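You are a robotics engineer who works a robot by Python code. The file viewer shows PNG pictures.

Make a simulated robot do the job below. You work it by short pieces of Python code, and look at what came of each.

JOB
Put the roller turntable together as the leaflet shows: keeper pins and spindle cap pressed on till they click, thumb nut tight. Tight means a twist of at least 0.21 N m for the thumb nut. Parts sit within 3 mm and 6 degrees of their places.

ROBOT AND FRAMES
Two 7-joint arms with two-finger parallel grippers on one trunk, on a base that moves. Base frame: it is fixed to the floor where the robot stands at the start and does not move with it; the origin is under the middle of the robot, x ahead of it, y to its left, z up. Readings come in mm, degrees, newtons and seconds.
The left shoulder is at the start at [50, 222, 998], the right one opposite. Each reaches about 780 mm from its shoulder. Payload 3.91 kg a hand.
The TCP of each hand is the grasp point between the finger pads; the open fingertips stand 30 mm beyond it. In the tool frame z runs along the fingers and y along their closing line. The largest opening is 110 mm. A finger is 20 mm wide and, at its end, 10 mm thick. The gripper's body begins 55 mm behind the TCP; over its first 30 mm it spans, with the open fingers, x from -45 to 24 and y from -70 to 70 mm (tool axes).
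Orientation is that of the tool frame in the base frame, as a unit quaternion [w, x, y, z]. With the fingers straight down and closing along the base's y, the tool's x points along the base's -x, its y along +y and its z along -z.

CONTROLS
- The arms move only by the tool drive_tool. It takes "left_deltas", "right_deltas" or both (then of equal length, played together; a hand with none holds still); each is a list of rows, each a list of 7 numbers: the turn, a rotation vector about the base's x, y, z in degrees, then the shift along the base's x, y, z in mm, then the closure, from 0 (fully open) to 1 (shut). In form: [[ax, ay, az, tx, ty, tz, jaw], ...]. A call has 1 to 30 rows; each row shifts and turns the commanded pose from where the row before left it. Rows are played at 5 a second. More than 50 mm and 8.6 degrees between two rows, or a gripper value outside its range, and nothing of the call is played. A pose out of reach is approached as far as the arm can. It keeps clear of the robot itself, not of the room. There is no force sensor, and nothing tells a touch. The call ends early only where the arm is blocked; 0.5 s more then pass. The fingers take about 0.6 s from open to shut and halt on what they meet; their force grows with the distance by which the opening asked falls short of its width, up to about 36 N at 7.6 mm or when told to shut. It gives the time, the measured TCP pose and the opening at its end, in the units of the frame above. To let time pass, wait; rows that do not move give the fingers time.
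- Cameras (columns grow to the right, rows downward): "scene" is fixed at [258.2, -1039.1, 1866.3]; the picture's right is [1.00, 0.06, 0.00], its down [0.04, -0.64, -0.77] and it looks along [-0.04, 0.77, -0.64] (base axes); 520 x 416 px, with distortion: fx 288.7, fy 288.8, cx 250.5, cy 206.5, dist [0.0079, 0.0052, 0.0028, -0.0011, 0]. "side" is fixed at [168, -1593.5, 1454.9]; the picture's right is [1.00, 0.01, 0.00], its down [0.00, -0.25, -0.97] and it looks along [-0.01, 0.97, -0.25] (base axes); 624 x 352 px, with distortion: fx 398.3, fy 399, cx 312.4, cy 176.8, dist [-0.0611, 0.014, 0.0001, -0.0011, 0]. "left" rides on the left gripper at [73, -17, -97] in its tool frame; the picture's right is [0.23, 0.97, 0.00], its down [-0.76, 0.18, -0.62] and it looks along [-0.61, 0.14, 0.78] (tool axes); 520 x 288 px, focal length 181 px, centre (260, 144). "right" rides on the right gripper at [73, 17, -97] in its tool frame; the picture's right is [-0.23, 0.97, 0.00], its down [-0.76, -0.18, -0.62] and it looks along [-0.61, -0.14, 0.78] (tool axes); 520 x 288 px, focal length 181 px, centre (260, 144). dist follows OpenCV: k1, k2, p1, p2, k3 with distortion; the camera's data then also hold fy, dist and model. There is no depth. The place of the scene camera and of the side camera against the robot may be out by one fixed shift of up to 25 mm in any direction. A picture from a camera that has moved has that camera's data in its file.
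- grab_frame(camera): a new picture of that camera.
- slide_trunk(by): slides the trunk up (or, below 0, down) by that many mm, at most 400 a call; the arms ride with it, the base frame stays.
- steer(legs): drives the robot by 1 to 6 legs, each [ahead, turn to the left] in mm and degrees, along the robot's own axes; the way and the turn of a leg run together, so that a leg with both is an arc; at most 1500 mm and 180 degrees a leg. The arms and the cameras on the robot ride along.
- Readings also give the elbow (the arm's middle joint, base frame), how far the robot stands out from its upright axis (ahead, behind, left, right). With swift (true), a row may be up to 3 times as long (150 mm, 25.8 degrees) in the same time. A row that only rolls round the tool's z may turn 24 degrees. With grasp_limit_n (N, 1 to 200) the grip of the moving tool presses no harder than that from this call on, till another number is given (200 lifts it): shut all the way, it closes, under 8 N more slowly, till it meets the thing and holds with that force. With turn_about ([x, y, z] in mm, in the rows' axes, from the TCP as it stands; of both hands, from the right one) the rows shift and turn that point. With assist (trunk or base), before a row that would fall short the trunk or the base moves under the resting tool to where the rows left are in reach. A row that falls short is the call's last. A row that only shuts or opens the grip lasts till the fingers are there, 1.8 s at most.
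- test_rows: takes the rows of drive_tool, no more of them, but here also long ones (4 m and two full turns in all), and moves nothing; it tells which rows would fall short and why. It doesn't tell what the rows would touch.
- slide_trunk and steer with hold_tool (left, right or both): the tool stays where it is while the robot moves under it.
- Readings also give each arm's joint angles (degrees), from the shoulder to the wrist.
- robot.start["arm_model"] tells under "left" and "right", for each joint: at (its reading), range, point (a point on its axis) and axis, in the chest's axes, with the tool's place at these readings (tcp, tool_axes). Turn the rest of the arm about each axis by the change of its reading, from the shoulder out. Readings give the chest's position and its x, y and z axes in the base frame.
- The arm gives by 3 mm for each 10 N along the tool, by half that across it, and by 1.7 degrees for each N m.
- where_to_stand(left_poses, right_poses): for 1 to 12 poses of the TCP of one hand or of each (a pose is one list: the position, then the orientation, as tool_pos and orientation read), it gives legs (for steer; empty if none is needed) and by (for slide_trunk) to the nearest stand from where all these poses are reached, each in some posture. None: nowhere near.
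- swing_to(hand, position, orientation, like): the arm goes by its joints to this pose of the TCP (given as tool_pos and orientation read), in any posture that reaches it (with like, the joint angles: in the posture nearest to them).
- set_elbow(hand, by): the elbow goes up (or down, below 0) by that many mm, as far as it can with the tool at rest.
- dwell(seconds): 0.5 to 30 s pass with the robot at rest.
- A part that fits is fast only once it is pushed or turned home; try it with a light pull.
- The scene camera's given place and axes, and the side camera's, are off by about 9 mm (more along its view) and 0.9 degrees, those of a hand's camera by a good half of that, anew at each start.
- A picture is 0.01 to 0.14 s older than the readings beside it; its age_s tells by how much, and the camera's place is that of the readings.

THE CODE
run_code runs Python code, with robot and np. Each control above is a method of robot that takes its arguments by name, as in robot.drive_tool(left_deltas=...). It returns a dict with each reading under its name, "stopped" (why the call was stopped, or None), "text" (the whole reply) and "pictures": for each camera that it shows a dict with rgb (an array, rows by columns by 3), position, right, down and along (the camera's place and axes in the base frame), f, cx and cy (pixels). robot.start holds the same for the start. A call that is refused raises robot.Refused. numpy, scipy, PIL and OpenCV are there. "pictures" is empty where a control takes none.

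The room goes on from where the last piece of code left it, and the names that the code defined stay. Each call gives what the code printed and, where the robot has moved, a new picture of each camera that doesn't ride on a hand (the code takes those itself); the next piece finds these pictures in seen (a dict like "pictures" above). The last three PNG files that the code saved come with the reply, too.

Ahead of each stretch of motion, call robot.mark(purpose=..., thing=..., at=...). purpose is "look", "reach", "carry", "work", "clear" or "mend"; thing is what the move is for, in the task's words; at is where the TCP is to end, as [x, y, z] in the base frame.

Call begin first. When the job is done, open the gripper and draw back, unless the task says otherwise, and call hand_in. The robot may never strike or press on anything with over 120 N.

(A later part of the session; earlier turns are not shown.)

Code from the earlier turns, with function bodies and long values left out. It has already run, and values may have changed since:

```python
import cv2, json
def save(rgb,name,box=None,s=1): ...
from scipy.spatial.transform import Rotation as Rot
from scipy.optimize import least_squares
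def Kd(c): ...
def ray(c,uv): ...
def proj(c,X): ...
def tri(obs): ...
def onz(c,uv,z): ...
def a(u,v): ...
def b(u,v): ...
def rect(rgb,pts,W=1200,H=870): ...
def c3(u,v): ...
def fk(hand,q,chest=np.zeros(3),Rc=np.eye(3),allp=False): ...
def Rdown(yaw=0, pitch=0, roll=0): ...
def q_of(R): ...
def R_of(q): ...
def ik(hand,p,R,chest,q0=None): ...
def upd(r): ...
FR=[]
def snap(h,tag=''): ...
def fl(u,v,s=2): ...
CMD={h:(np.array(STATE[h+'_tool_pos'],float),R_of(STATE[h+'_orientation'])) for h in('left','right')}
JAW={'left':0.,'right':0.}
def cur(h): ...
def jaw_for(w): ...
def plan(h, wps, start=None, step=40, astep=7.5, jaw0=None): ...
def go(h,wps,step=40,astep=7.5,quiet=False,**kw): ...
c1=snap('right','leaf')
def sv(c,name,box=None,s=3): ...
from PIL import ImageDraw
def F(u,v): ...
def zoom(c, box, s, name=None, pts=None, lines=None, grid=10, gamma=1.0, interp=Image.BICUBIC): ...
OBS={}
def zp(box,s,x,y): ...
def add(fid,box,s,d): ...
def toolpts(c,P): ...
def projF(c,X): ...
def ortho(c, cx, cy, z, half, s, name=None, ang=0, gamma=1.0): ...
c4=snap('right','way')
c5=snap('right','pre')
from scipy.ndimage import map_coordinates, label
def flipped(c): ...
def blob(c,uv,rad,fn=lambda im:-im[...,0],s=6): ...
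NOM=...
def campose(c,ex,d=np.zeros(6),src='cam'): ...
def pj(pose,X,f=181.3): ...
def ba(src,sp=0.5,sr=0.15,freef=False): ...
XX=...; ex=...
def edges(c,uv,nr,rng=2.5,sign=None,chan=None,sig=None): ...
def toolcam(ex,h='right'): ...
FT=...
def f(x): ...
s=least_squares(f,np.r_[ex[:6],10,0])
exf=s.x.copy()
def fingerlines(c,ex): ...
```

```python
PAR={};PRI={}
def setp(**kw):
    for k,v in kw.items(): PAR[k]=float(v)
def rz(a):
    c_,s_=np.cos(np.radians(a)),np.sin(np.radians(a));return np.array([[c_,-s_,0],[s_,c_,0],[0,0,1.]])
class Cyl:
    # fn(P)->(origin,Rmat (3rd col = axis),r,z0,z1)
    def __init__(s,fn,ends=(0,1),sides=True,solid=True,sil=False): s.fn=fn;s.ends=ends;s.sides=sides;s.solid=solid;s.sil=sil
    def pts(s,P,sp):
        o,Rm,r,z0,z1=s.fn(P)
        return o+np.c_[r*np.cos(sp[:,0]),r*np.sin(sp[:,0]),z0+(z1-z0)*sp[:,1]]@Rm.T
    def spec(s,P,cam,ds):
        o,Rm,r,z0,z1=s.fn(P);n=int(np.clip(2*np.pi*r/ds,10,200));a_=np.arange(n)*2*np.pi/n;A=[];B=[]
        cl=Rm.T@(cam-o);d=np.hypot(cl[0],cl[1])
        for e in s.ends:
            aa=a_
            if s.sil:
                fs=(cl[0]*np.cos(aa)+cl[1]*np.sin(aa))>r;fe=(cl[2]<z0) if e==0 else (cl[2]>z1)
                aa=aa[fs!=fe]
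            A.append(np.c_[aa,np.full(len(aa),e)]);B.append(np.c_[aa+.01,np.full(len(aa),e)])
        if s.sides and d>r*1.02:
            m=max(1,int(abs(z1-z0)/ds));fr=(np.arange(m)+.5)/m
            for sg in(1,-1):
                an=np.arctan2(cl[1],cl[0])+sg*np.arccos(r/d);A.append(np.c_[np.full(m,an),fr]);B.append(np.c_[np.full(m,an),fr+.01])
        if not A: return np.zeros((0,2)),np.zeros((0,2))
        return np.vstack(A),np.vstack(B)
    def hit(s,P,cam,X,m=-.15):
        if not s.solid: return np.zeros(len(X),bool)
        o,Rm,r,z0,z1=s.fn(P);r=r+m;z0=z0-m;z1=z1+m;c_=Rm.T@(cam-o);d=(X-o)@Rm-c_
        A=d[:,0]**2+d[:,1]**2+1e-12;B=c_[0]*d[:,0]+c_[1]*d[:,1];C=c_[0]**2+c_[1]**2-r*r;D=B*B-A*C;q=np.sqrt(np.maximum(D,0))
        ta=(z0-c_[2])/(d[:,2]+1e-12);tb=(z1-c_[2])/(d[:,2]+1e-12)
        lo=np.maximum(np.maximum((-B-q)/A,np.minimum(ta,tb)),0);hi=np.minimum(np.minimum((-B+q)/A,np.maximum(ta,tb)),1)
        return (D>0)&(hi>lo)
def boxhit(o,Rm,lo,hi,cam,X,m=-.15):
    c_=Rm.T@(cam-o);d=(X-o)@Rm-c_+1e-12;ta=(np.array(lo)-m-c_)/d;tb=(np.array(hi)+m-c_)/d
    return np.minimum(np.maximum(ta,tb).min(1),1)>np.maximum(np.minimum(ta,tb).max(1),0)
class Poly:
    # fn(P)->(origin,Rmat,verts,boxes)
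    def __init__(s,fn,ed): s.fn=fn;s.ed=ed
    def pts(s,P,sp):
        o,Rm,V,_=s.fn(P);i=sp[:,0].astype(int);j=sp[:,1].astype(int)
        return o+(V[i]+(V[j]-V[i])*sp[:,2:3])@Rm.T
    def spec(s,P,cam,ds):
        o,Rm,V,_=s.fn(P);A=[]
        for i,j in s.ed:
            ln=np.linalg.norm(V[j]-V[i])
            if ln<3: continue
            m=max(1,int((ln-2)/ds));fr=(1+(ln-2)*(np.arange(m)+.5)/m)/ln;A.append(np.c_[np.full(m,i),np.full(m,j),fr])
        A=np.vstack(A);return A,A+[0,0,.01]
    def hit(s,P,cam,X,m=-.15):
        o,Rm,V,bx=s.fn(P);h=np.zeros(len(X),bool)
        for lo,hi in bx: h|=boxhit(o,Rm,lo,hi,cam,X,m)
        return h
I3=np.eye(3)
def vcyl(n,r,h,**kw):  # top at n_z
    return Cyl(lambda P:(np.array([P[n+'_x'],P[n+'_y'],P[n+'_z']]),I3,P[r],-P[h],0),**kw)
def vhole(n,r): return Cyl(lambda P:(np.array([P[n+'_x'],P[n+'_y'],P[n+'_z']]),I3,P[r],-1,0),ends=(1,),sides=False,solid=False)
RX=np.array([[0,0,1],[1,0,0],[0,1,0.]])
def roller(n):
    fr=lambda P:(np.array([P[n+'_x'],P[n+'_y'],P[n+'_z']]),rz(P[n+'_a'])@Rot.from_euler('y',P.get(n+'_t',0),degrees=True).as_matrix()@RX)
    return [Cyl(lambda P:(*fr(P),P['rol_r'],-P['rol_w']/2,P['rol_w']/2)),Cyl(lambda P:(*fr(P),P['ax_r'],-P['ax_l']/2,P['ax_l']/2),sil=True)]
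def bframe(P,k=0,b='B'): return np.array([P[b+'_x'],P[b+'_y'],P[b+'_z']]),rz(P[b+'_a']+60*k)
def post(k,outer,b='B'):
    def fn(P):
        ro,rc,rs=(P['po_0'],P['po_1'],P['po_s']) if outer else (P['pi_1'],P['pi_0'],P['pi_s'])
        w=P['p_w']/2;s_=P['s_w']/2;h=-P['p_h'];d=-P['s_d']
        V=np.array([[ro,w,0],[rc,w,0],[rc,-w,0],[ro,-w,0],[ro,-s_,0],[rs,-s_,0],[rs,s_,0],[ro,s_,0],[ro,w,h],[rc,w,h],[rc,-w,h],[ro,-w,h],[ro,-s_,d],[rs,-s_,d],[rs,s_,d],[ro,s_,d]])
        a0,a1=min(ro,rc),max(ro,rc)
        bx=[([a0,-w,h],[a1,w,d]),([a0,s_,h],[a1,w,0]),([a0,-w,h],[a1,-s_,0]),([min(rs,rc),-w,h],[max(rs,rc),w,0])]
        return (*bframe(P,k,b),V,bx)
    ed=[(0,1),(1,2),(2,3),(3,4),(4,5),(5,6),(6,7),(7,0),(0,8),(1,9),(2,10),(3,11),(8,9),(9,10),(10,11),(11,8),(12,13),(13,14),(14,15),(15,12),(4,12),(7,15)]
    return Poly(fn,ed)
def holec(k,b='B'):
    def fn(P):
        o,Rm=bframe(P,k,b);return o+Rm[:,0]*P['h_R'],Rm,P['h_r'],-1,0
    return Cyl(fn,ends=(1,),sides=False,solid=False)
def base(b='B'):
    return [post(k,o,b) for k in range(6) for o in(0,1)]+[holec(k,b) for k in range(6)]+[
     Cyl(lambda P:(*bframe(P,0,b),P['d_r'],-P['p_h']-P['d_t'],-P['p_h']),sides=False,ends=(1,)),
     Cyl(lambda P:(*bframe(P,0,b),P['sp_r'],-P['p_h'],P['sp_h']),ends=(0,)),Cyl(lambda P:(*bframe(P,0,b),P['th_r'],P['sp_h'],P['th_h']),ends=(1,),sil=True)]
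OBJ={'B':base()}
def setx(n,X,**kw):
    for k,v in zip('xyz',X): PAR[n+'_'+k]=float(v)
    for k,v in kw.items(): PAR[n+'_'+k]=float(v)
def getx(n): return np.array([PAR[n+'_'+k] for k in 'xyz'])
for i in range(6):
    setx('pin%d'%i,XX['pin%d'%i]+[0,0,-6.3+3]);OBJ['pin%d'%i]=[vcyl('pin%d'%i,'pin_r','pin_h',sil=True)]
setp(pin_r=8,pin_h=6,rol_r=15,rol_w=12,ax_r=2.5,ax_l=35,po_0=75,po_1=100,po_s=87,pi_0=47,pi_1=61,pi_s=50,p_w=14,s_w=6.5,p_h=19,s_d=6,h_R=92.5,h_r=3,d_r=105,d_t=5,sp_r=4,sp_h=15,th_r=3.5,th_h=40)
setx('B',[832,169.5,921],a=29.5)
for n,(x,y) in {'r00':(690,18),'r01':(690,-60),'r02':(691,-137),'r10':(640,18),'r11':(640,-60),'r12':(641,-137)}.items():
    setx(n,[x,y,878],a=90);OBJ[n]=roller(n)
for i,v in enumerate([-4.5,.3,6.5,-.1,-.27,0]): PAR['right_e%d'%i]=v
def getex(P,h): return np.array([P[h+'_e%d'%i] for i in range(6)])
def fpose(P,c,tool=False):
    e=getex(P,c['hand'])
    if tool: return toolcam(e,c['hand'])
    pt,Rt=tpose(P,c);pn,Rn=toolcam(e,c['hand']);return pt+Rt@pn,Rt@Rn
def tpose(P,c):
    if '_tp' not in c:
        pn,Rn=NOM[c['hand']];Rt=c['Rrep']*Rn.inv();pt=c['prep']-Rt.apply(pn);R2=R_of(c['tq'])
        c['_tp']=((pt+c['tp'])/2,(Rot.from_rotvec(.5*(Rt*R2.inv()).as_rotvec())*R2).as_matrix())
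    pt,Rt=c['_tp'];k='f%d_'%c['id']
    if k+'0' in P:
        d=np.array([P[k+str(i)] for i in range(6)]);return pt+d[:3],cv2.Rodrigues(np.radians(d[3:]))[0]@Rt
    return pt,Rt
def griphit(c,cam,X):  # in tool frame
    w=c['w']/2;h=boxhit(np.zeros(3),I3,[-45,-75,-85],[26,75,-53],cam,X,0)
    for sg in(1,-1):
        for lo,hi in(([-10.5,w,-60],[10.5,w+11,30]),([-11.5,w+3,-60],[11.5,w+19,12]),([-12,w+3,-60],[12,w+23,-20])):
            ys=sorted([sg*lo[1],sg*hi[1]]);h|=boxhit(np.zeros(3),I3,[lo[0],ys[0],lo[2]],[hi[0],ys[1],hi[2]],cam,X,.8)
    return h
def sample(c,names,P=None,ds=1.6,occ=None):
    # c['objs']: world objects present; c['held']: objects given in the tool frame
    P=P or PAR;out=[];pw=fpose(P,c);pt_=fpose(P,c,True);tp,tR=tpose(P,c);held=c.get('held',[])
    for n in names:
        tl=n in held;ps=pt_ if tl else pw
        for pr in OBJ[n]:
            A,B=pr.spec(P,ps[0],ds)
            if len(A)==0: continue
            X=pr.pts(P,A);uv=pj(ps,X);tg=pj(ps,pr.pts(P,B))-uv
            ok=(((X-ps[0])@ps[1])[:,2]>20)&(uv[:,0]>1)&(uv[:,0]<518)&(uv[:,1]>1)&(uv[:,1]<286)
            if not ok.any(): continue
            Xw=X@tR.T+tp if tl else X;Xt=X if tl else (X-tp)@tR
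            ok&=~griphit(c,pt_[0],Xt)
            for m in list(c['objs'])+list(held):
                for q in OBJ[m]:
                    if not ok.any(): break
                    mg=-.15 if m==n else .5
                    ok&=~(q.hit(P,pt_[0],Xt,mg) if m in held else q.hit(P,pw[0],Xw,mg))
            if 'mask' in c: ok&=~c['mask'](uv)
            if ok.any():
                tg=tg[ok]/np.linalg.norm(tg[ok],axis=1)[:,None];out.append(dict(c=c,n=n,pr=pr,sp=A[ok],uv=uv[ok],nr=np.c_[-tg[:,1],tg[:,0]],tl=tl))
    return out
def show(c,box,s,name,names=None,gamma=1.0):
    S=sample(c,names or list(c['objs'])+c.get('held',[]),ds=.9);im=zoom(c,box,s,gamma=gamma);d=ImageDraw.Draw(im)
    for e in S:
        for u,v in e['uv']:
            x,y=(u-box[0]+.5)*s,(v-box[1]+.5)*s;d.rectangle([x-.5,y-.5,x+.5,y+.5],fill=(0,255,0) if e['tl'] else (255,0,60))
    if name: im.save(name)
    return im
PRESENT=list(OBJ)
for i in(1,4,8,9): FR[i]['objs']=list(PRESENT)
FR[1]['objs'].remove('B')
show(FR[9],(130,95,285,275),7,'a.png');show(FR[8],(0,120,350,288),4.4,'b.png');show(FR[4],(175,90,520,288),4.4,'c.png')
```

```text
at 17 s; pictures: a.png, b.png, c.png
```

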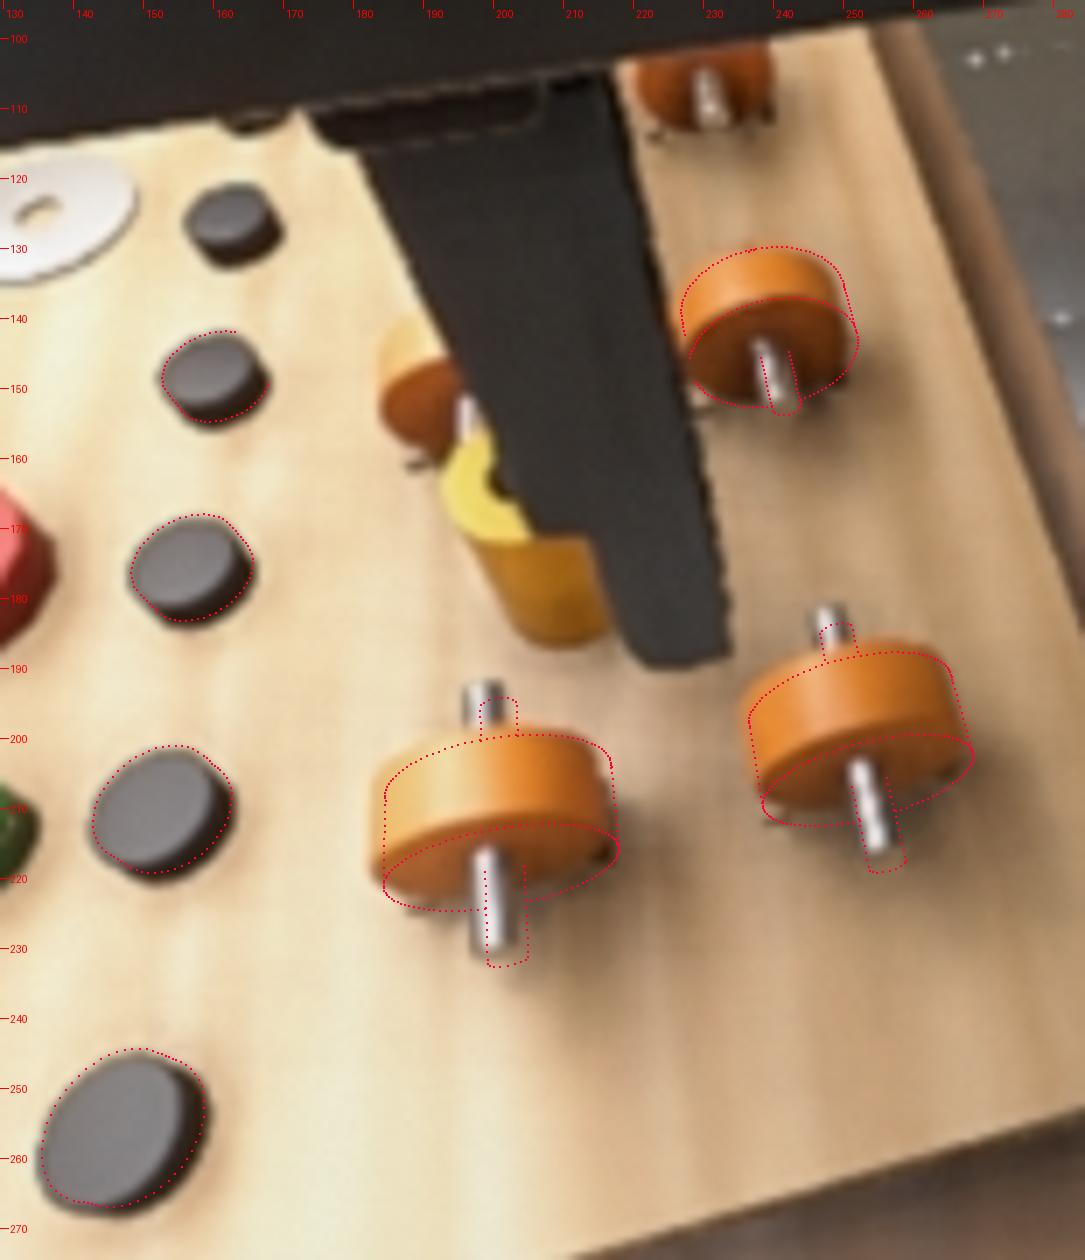

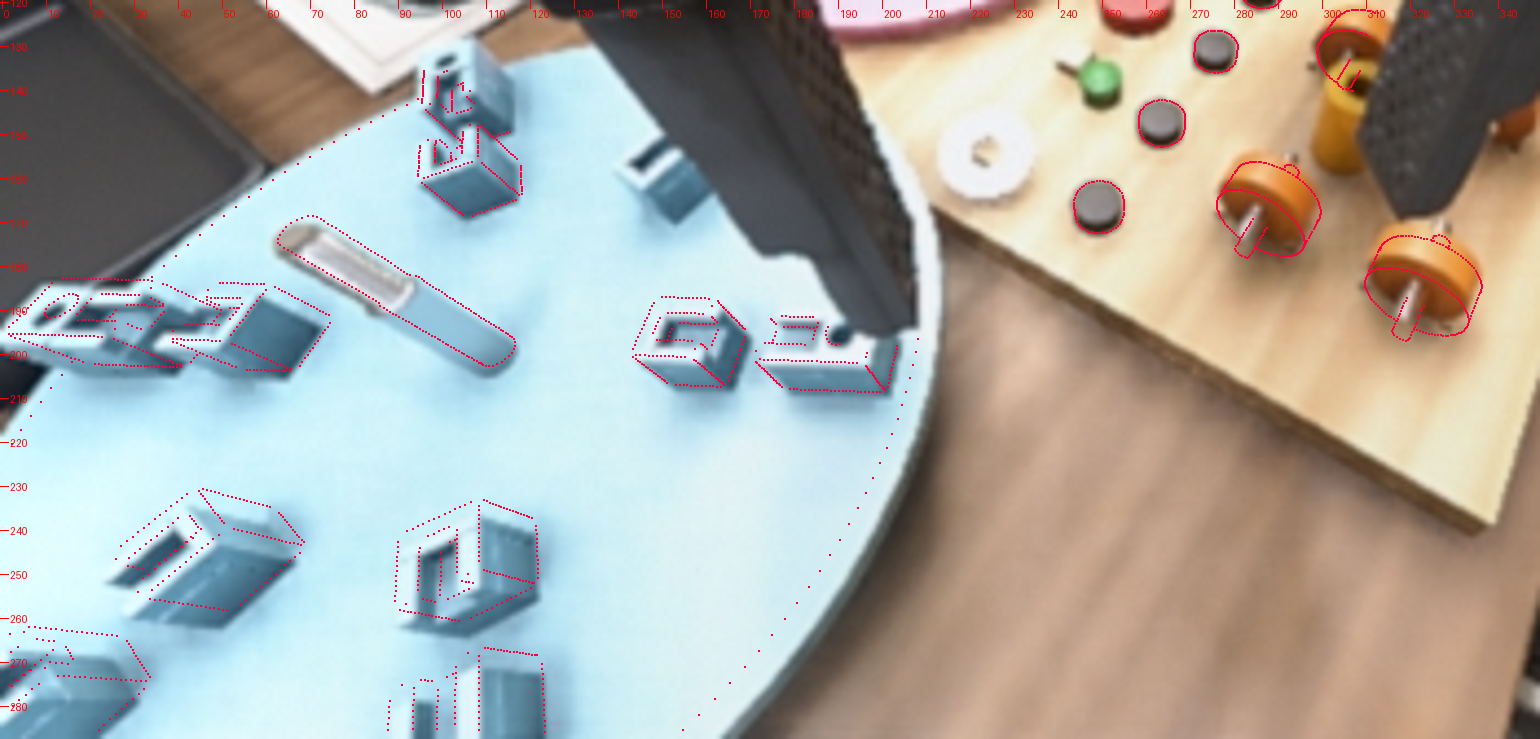

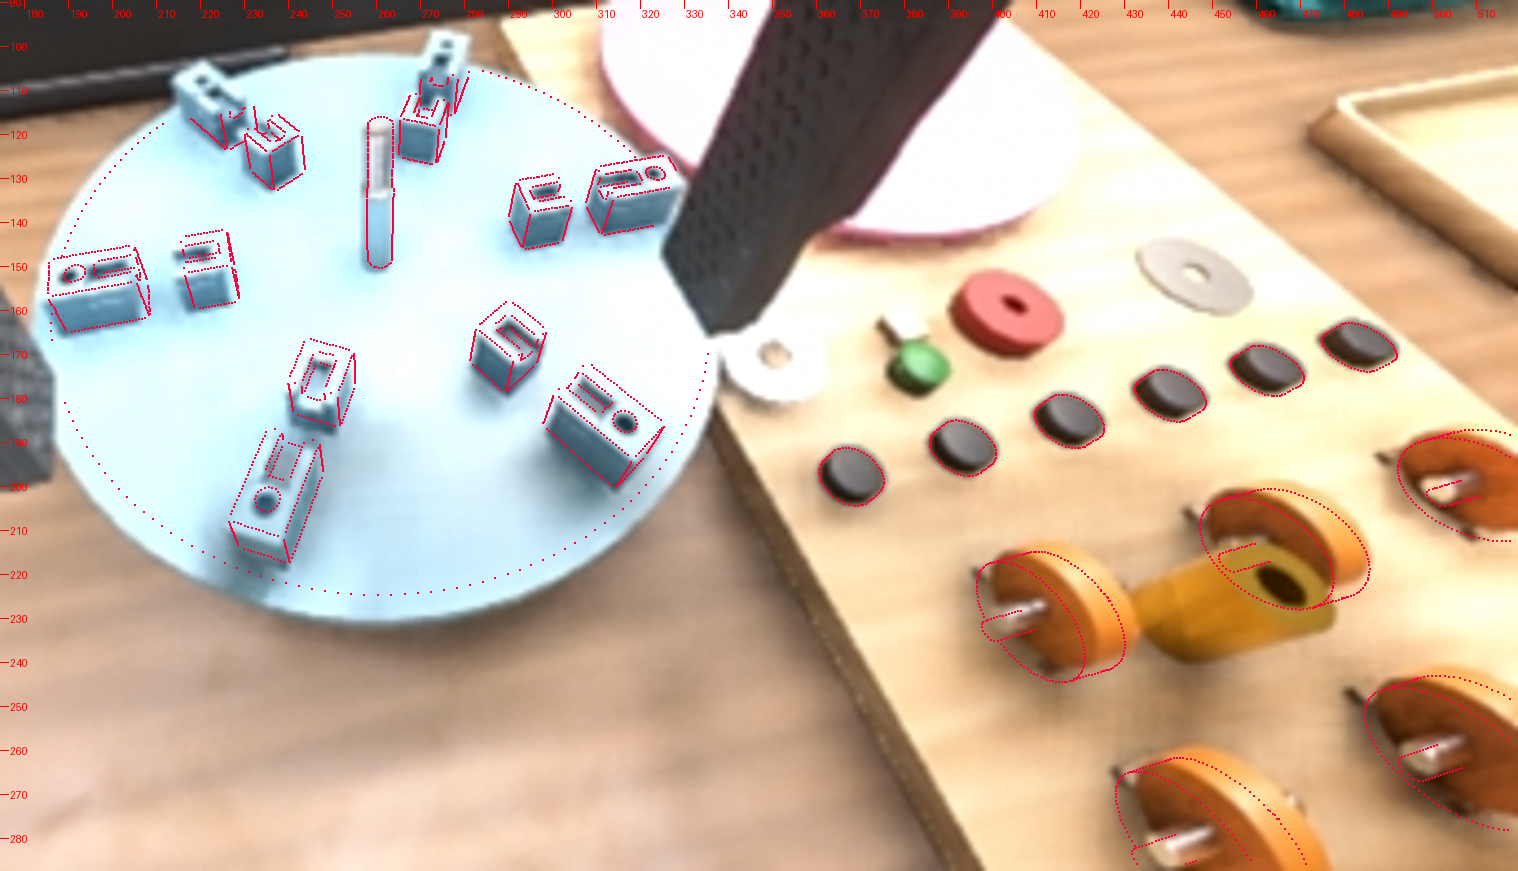

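```python
import time as _t
def griphit(c,cam,X):
    w=c['w']/2;uv=pj(toolcam(getex(PAR,c['hand']),c['hand']),X)
    if c['hand']=='right': h=(uv[:,1]<120.5+(uv[:,0]-93)*(72-120)/(427-93)+1.8)&(uv[:,1]<52+(uv[:,0]-22)*1.05)
    else: h=(uv[:,1]<77+(uv[:,0]-130)*(110-77)/(398-130)+2.5)
    for sg in(1,-1):
        for lo,hi in(([-10,w+.5,-60],[10,w+10.5,30]),([-11,w+3,-60],[11,w+18,12]),([-12,w+3,-60],[12,w+22,-20])):
            ys=sorted([sg*lo[1],sg*hi[1]]);h|=boxhit(np.zeros(3),I3,[lo[0],ys[0],lo[2]],[hi[0],ys[1],hi[2]],cam,X,.8)
    return h
class Rec(dict):
    def __getitem__(s,k): s.used.add(k);return dict.__getitem__(s,k)
    def get(s,k,d=None): s.used.add(k);return dict.get(s,k,d)
def framefree(c,sp=.45,sr=.12):
    d={}
    for i in range(6):
        k='f%d_%d'%(c['id'],i);PAR.setdefault(k,0.);d[k]=(0,sp if i<3 else sr)
    return d
def fit(jobs,free,rngs=(3,2,1.5,1.2),thr=14,sig=.45,ds=1.6,extra=None,verbose=True):
    # jobs: list of (frame,names); free: {param:(prior mean,sd)}
    keys=list(free);ix={k:i for i,k in enumerate(keys)};mu=np.array([free[k][0] for k in keys],float);sd=np.array([free[k][1] for k in keys],float)
    for rg in rngs:
        S=[]
        for c,names in jobs:
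            for e in sample(c,names,ds=ds):
                off,st=edges(c,e['uv'],e['nr'],rg,chan=getattr(e['pr'],'chan',None));ok=st>thr
                if ok.sum()==0: continue
                e['sp']=e['sp'][ok];e['nr']=e['nr'][ok];e['tg']=e['uv'][ok]+off[ok,None]*e['nr'];e['w']=np.clip(st[ok]/45,.3,1)*getattr(e['pr'],'wt',1);S.append(e)
        for it in range(2):
            H=np.diag(1/sd**2);x=np.array([PAR[k] for k in keys]);g=-(x-mu)/sd**2;allr=[];pc={}
            for e in S:
                key=(e['c']['id'],e['tl'])
                if key not in pc:
                    Pr=Rec(PAR);Pr.used=set();p0=fpose(Pr,e['c'],e['tl']);dp={}
                    for k in Pr.used&set(keys):
                        PAR[k]+=.01;dp[k]=fpose(PAR,e['c'],e['tl']);PAR[k]-=.01
                    pc[key]=(p0,dp)
                p0,dp=pc[key];Pr=Rec(PAR);Pr.used=set();X=e['pr'].pts(Pr,e['sp'])
                rf=lambda ps,X:((pj(ps,X)-e['tg'])*e['nr']).sum(1)
                r0=rf(p0,X);J=[];id_=[]
                for k,ps in dp.items(): J.append((rf(ps,X)-r0)/.01);id_.append(ix[k])
                for k in Pr.used&set(keys):
                    PAR[k]+=.01;J.append((rf(p0,e['pr'].pts(PAR,e['sp']))-r0)/.01);PAR[k]-=.01;id_.append(ix[k])
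                allr.append(r0)
                if not J: continue
                J=np.array(J).T;w=e['w']/sig**2/(1+(r0/(.3*rg))**2)*.35
                H[np.ix_(id_,id_)]+=J.T@(J*w[:,None]);g[id_]-=J.T@(w*r0)
            if extra:
                Pr=Rec(PAR);Pr.used=set();r0=np.array(extra(Pr));J=[];id_=[]
                for k in Pr.used&set(keys):
                    PAR[k]+=.01;J.append((np.array(extra(PAR))-r0)/.01);PAR[k]-=.01;id_.append(ix[k])
                J=np.array(J).T;H[np.ix_(id_,id_)]+=J.T@J;g[id_]-=J.T@r0
            dx=np.linalg.solve(H,g)
            for k,v in zip(keys,dx): PAR[k]+=v
    r=np.concatenate(allr) if allr else np.zeros(1);SD=dict(zip(keys,np.sqrt(np.diag(np.linalg.inv(H)))))
    if verbose: print('n',len(r),'med',round(float(np.median(np.abs(r))),2))
    return SD
def loose(ks,sd): return {k:(PAR[k],sd) for k in ks}
def rep(ks,SD=None): print(' '.join(f"{k}={PAR[k]:.2f}"+(f"±{SD[k]:.2f}" if SD and k in SD else '') for k in ks))
setx('sleeve',[680,-22.7,902.7]);setx('nut',[777,-45.5,879.7]);setx('cap',[765,-.7,877.8]);setx('ww',[778.5,46.3,879.4]);setx('sw',[778.5,-133.6,869.3])
setp(sl_r=10,sl_h=36,sl_i=4.5,nut_r=15,nut_h=12,nut_i=3.3,cap_r=7.5,cap_h=11,ww_r=16,ww_h=2,ww_i=4.7,sw_r=18,sw_h=2,sw_i=4.2,d_r=110,pi_0=48.5,p_w=13)
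OBJ['sleeve']=[vcyl('sleeve','sl_r','sl_h'),vhole('sleeve','sl_i')];OBJ['nut']=[vcyl('nut','nut_r','nut_h'),vhole('nut','nut_i')]
OBJ['cap']=[vcyl('cap','cap_r','cap_h',sil=True)];OBJ['ww']=[vcyl('ww','ww_r','ww_h',ends=(1,),sides=False),vhole('ww','ww_i')];OBJ['sw']=[vcyl('sw','sw_r','sw_h',ends=(1,),sides=False),vhole('sw','sw_i')]
RO=['r00','r01','r02','r10','r11','r12'];PI=['pin%d'%i for i in range(6)]
for n in RO: PAR[n+'_x']+=1.5;PAR[n+'_y']-=1;PAR[n+'_z']+=1.5
PAR['B_x']-=1;PAR['B_y']+=.5
PRESENT=list(OBJ)
for i in(1,4,8,9): FR[i]['objs']=list(PRESENT)
FR[1]['objs'].remove('B')
def fingerres(P):
    ps=toolcam(getex(P,'right'));r=[]
    for fid,d in FT.items():
        for (a_,b_),uv in d.items(): r+=list(pj(ps,[a_/10*P['fw'],b_+np.sign(b_)*P['fo'],30])[0]-uv)
    return np.array(r)/.5
setp(fw=9.7,fo=1.1)
DIM='pin_r pin_h rol_r rol_w ax_r ax_l po_0 po_1 po_s pi_0 pi_1 pi_s p_w s_w p_h s_d h_R h_r d_r sp_r sp_h th_r th_h sl_r sl_h sl_i nut_r nut_h nut_i cap_r cap_h ww_r ww_i sw_r sw_i'.split()
EX=['right_e%d'%i for i in range(6)]
free={**loose(DIM,2),**loose(['fw','fo'],1),**{k:(0,6 if i<3 else .7) for i,k in enumerate(EX)}}
for n in PRESENT: free.update(loose([n+'_'+k for k in 'xyza' if n+'_'+k in PAR],4))
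for i in(1,4,8,9): free.update(framefree(FR[i]))
t0=_t.time();SD=fit([(FR[i],FR[i]['objs']) for i in(1,4,8,9)],free,rngs=(3,2.5,2,1.5,1.2,1.2),extra=fingerres);print(_t.time()-t0)
rep(DIM,SD);rep(EX+['fw','fo'],SD)
for n in PRESENT: rep([n+'_'+k for k in 'xyza' if n+'_'+k in PAR],SD)
for i in(1,4,8,9): rep(['f%d_%d'%(i,j) for j in range(6)])
show(FR[9],(55,95,285,288),6,'a.png');show(FR[8],(0,120,350,288),4.4,'b.png');show(FR[4],(175,90,520,288),4.4,'c.png')
```

```text
n 6197 med 0.19
8.204269409179688
pin_r=8.10±0.06 pin_h=7.41±0.25 rol_r=14.41±0.06 rol_w=11.54±0.13 ax_r=0.59±0.09 ax_l=33.04±0.41 po_0=77.04±0.29 po_1=101.58±0.40 po_s=88.48±0.41 pi_0=48.64±0.19 pi_1=63.01±0.24 pi_s=51.73±0.26 p_w=13.84±0.10 s_w=6.66±0.14 p_h=19.33±0.14 s_d=5.19±0.20 h_R=93.80±0.40 h_r=2.56±0.14 d_r=110.40±0.41 sp_r=4.83±0.09 sp_h=15.00±2.00 th_r=3.93±0.11 th_h=40.34±0.46 sl_r=10.87±0.10 sl_h=34.95±0.47 sl_i=4.81±0.19 nut_r=15.58±0.09 nut_h=10.92±0.27 nut_i=3.61±0.19 cap_r=7.66±0.12 cap_h=10.69±0.59 ww_r=16.92±0.16 ww_i=5.37±0.18 sw_r=17.36±0.20 sw_i=1.76±0.49
right_e0=-4.35±0.37 right_e1=1.21±0.26 right_e2=7.36±0.54 right_e3=0.07±0.07 right_e4=-0.44±0.08 right_e5=0.21±0.12 fw=9.63±0.13 fo=1.00±0.21
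B_x=832.45±0.72 B_y=170.56±0.47 B_z=918.74±0.89 B_a=29.75±0.12
pin0_x=738.41±0.40 pin0_y=41.74±0.45 pin0_z=875.10±0.82
pin1_x=738.63±0.42 pin1_y=1.64±0.53 pin1_z=874.92±0.82
pin2_x=738.64±0.45 pin2_y=-38.04±0.61 pin2_z=875.18±0.81
pin3_x=738.96±0.50 pin3_y=-78.40±0.71 pin3_z=874.79±0.82
pin4_x=739.10±0.55 pin4_y=-118.46±0.78 pin4_z=874.75±0.81
pin5_x=739.37±0.62 pin5_y=-158.74±0.88 pin5_z=874.56±0.83
r00_x=691.12±0.34 r00_y=16.67±0.45 r00_z=881.81±0.75 r00_a=89.36±0.50
r01_x=691.36±0.42 r01_y=-59.01±0.60 r01_z=881.08±0.73 r01_a=90.60±0.91
r02_x=691.71±0.54 r02_y=-133.75±0.65 r02_z=881.32±0.74 r02_a=89.24±1.28
r10_x=641.25±0.34 r10_y=16.28±0.46 r10_z=881.61±0.76 r10_a=90.43±0.50
r11_x=641.50±0.42 r11_y=-58.94±0.57 r11_z=881.26±0.74 r11_a=89.20±0.74
r12_x=641.71±0.55 r12_y=-133.81±0.64 r12_z=881.44±0.91 r12_a=89.49±1.32
sleeve_x=680.29±0.37 sleeve_y=-24.02±0.52 sleeve_z=900.85±0.70
nut_x=777.86±0.48 nut_y=-45.64±0.58 nut_z=878.56±0.72
cap_x=765.53±0.48 cap_y=-1.56±0.54 cap_z=877.72±0.86
ww_x=778.59±0.56 ww_y=47.18±0.51 ww_z=878.86±0.92
sw_x=778.23±0.82 sw_y=-132.31±1.53 sw_z=869.89±1.20
f1_0=0.09 f1_1=0.10 f1_2=-0.03 f1_3=0.05 f1_4=-0.03 f1_5=-0.02
f4_0=-0.09 f4_1=0.31 f4_2=-0.41 f4_3=0.01 f4_4=-0.00 f4_5=-0.05
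f8_0=-0.32 f8_1=0.11 f8_2=0.26 f8_3=0.07 f8_4=0.01 f8_5=-0.05
f9_0=0.30 f9_1=-0.65 f9_2=0.07 f9_3=-0.05 f9_4=0.01 f9_5=0.00
at 17 s; pictures: a.png, b.png, c.png
```

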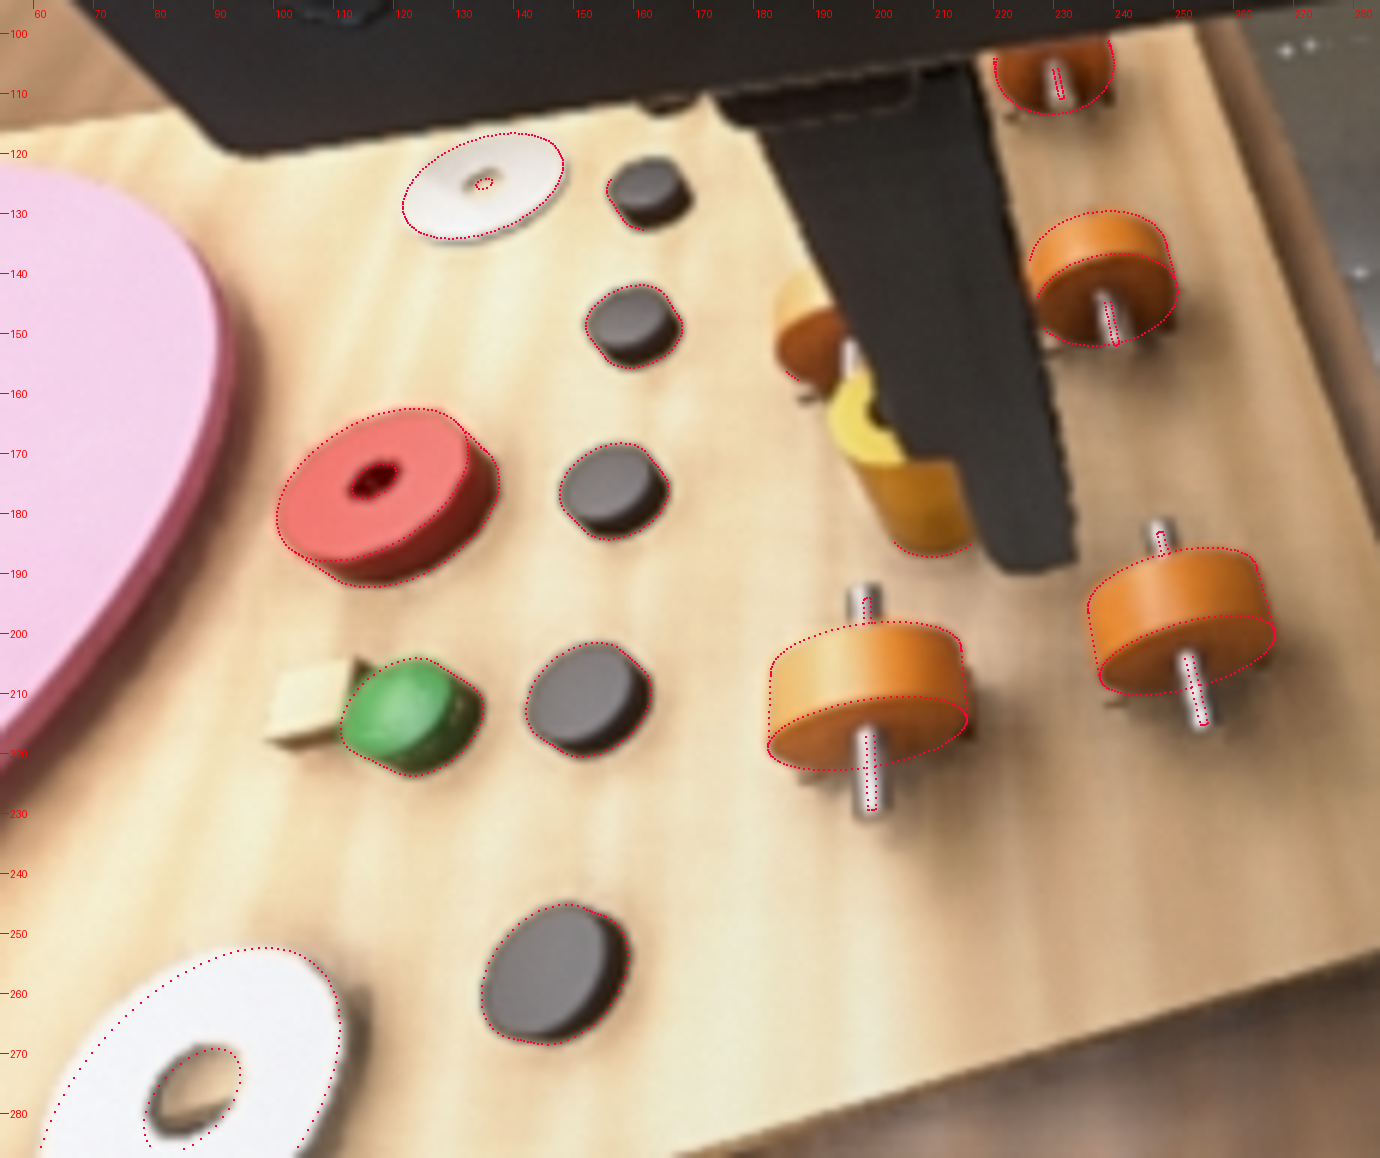

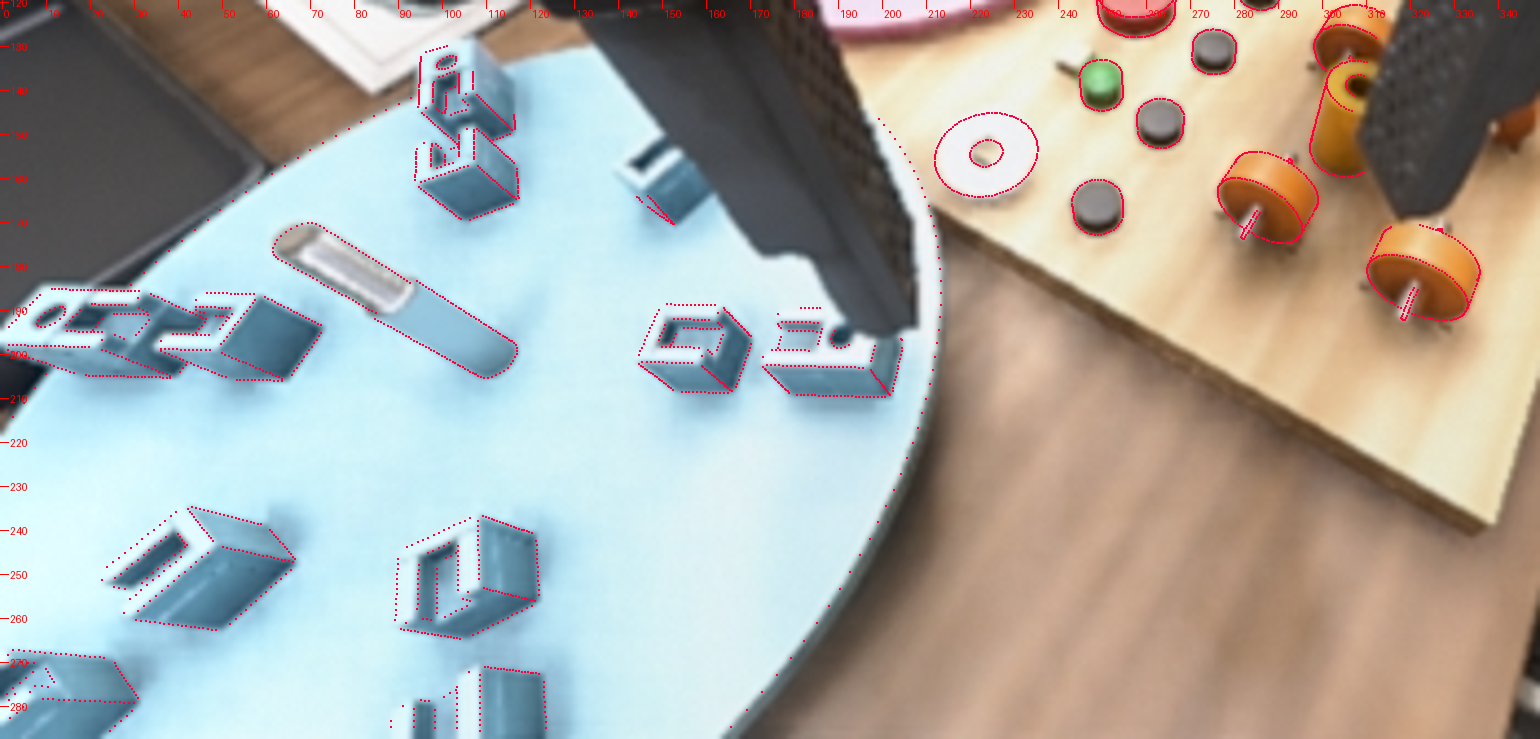

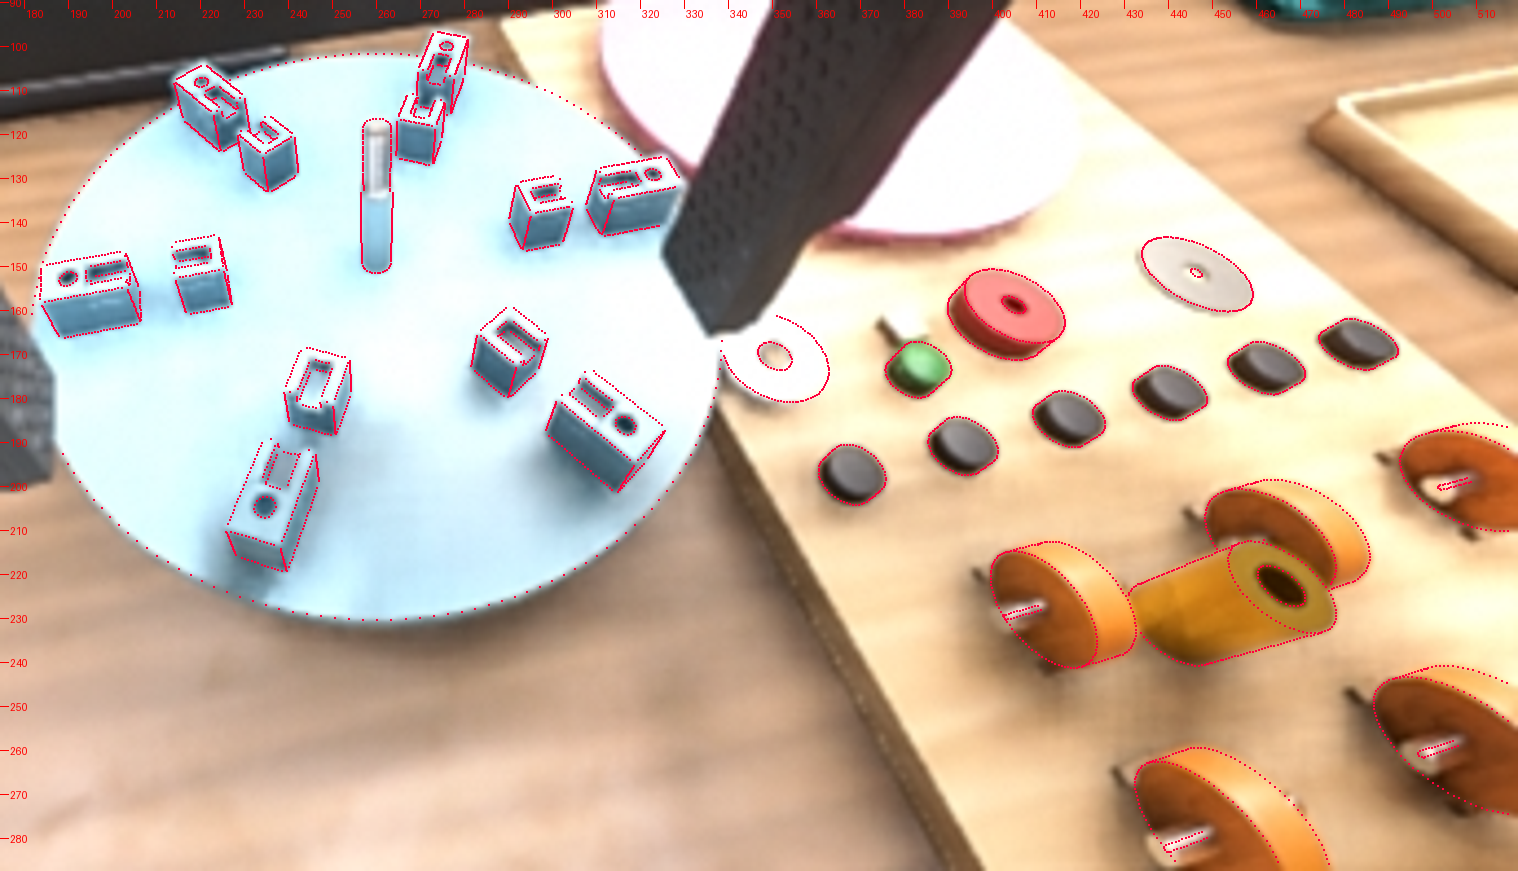

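```python
setp(ax_r=2.5,ax_l=35,sw_i=4.2)
def roller(n):
    fr=lambda P:(np.array([P[n+'_x'],P[n+'_y'],P[n+'_z']]),rz(P[n+'_a'])@Rot.from_euler('y',P.get(n+'_t',0),degrees=True).as_matrix()@RX)
    a_=Cyl(lambda P:(*fr(P),P['ax_r'],-P['ax_l']/2,P['ax_l']/2),sil=True);a_.wt=0.0
    return [Cyl(lambda P:(*fr(P),P['rol_r'],-P['rol_w']/2,P['rol_w']/2)),a_]
for n in RO: OBJ[n]=roller(n)
def actual(c):
    p,Rm=tpose(PAR,c);return p,Rot.from_matrix(Rm)
def cmd_for(c,p,Rr):
    # command that brings the tool from its pose in frame c to the true pose (p,Rr)
    pa,Ra=actual(c);pc,Rc=c['cmd'];return pc+(np.array(p,float)-pa),Rr*Ra.inv()*Rc
def look(h='right',held=(),tag=''):
    c=snap(h,tag);c['Rrep']=Rot.from_matrix(np.array([c['right'],c['down'],c['along']]).T);c['prep']=np.array(c['position'],float)
    c['objs']=list(PRESENT);c['held']=list(held);c['cmd']=CMD[h];return c
FR[9]['cmd']=CMD['right']
print(actual(FR[9])[0],CMD['right'][0],np.degrees((actual(FR[9])[1]*CMD['right'][1].inv()).as_rotvec()))
def forkpos(k,rad=70.,dz=0,b='B'):
    o,Rm=bframe(PAR,k,b);return o+Rm[:,0]*rad+[0,0,dz]
g=getx('r10')+[0,0,24]
p,Rr=cmd_for(FR[9],g,Rdown(-90))
go('right',[(p+[0,0,25],Rr,jaw_for(38)),(p,Rr,None,15)])
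cg=look(tag='grasp r10')
SD=fit([(cg,[n for n in PRESENT if n!='B'])],framefree(cg))
print(actual(cg)[0]-g);show(cg,(60,80,340,288),5,'a.png')
```

```text
[631.3  17.4 964.1] [633.  18. 965.] [ 0.2  0.1 -0.2]
t=17.6 right pos [641.9  17.8 903.9] err [-1.   0.9 -2.6] rot err [-0.13, 0.08, -0.07] w=38.0 q=[ 114.    12.  -136.8  125.6  -92.2   43.8   14.5]
n 535 med 0.21
[-0.1  0.7 -1. ]
at 18 s; pictures: scene, side, a.png
```

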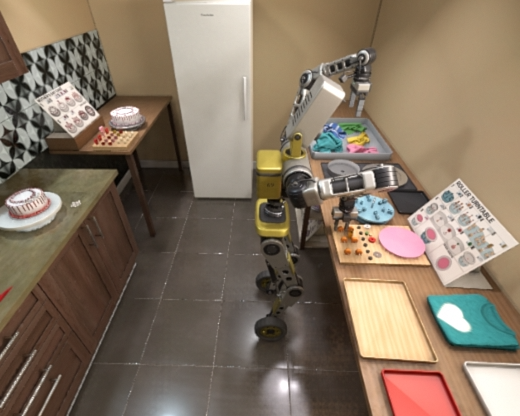

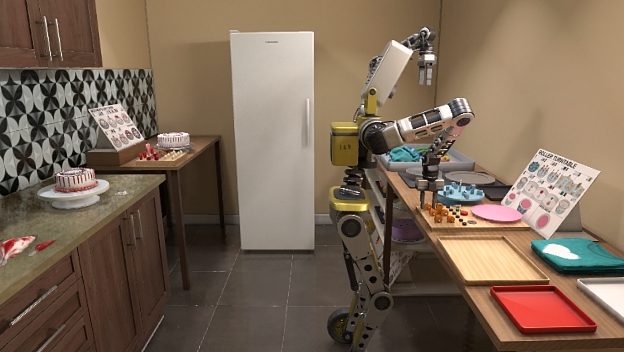

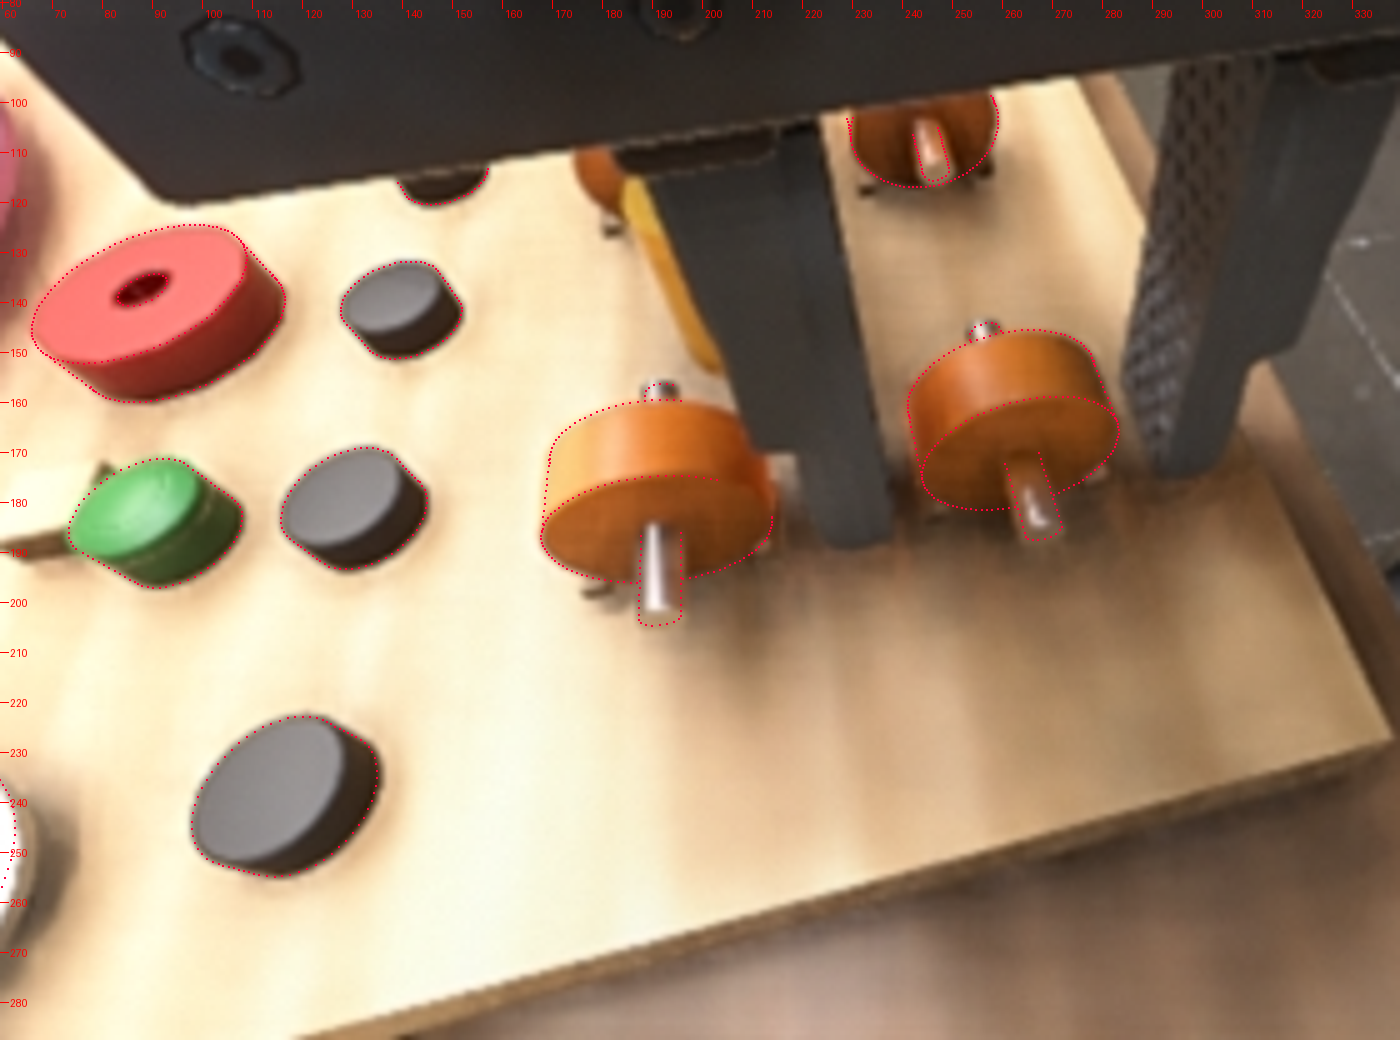

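```python
def arcpath(p0,R0,p1,R1,zc,up=20,dn=15,step=45,astep=8.0,j0=None,j1=None,via=None,jspan=(.15,.7)):
    # straight up by 'up', rounded over height zc, straight down by 'dn'
    p0=np.array(p0,float);p1=np.array(p1,float);a0=p0+[0,0,up];a1=p1+[0,0,dn];zc=max(zc,a0[2],a1[2])
    c0=np.r_[p0[:2],zc];c1=np.r_[p1[:2],zc];mids=[c0]+[np.array(v,float) for v in (via or [])]+[c1]
    d0=mids[1]-c0;d1=mids[-2]-c1
    r0=min(np.linalg.norm(d0)*.4,max(25,zc-a0[2]));r1=min(np.linalg.norm(d1)*.4,max(25,zc-a1[2]))
    e0=c0+d0/np.linalg.norm(d0)*r0;e1=c1+d1/np.linalg.norm(d1)*r1
    t=np.linspace(0,1,20)[:,None];bz=lambda A,B,C:(1-t)**2*A+2*t*(1-t)*B+t**2*C
    pts=np.vstack([bz(a0,c0,e0)]+[m[None] for m in mids[1:-1]]+[bz(e1,c1,a1)])
    s=np.r_[0,np.cumsum(np.linalg.norm(np.diff(pts,axis=0),axis=1))]
    rv=(R1*R0.inv()).as_rotvec()
    n=max(2,int(np.ceil(s[-1]/step)),int(np.ceil(np.degrees(np.linalg.norm(rv))/astep)))
    W=[(a0,R0,j0,step)] if up>0 else []
    for i in range(1,n+1):
        f_=i/n;p=np.array([np.interp(f_*s[-1],s,pts[:,k]) for k in range(3)])
        j=None if j1 is None else j0+(j1-j0)*float(np.clip((f_-jspan[0])/(jspan[1]-jspan[0]),0,1))
        W.append((p,Rot.from_rotvec(rv*f_)*R0,j,49.5))
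    if dn>0: W.append((p1,R1,j1,step))
    return W
def goarc(h,p1,R1,zc,j1=None,**kw):
    p0,R0=CMD[h];return go(h,arcpath(p0,R0,p1,R1,zc,j0=JAW[h],j1=j1,**kw),astep=8.5)
def grip(h,jaw,**kw): return go(h,[(None,None,jaw)],**kw)
def take(n,c,new=None):
    # move object n from the world into the tool frame, as seen in frame c
    pa,Ra=actual(c);X=Ra.inv().apply(getx(n)-pa);new=new or 'H'+n
    setx(new,[X[0],0,X[2]]);PRESENT.remove(n);return new
robot.mark(purpose='reach',thing='roller',at=g.tolist())
grip('right',1.0,grasp_limit_n=20)
H=take('r10',cg);PAR[H+'_a']=0.;PAR[H+'_t']=0.;OBJ[H]=roller(H);print(getx(H))
k=4;yaw=PAR['B_a']+60*k-360
tgt=forkpos(k,dz=18)-Rdown(yaw).apply(getx(H))
robot.mark(purpose='carry',thing='roller',at=(tgt-[0,0,21]).tolist())
p,Rr=cmd_for(cg,tgt,Rdown(yaw))
goarc('right',p,Rr,990,up=25)
ch=look(held=[H],tag='hover')
show(ch,(100,80,420,288),4.5,'a.png')
```

```text
t=18.4 right pos [642.3  17.8 904.1] err [-0.6  0.9 -2.4] rot err [-0.05, 0.0, -0.07] w=28.6 q=[ 114.1   12.  -136.8  125.6  -92.3   43.7   14.5]
[-0.5  0.  23. ]
t=20.5 right pos [832.5 101.1 960.8] err [-1.4  0.1 -0.9] rot err [0.1, -0.14, -0.05] w=28.6 q=[ 103.     3.2 -119.7   73.3  -67.7   67.   -27.3]
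at 20 s; pictures: scene, side, a.png
```

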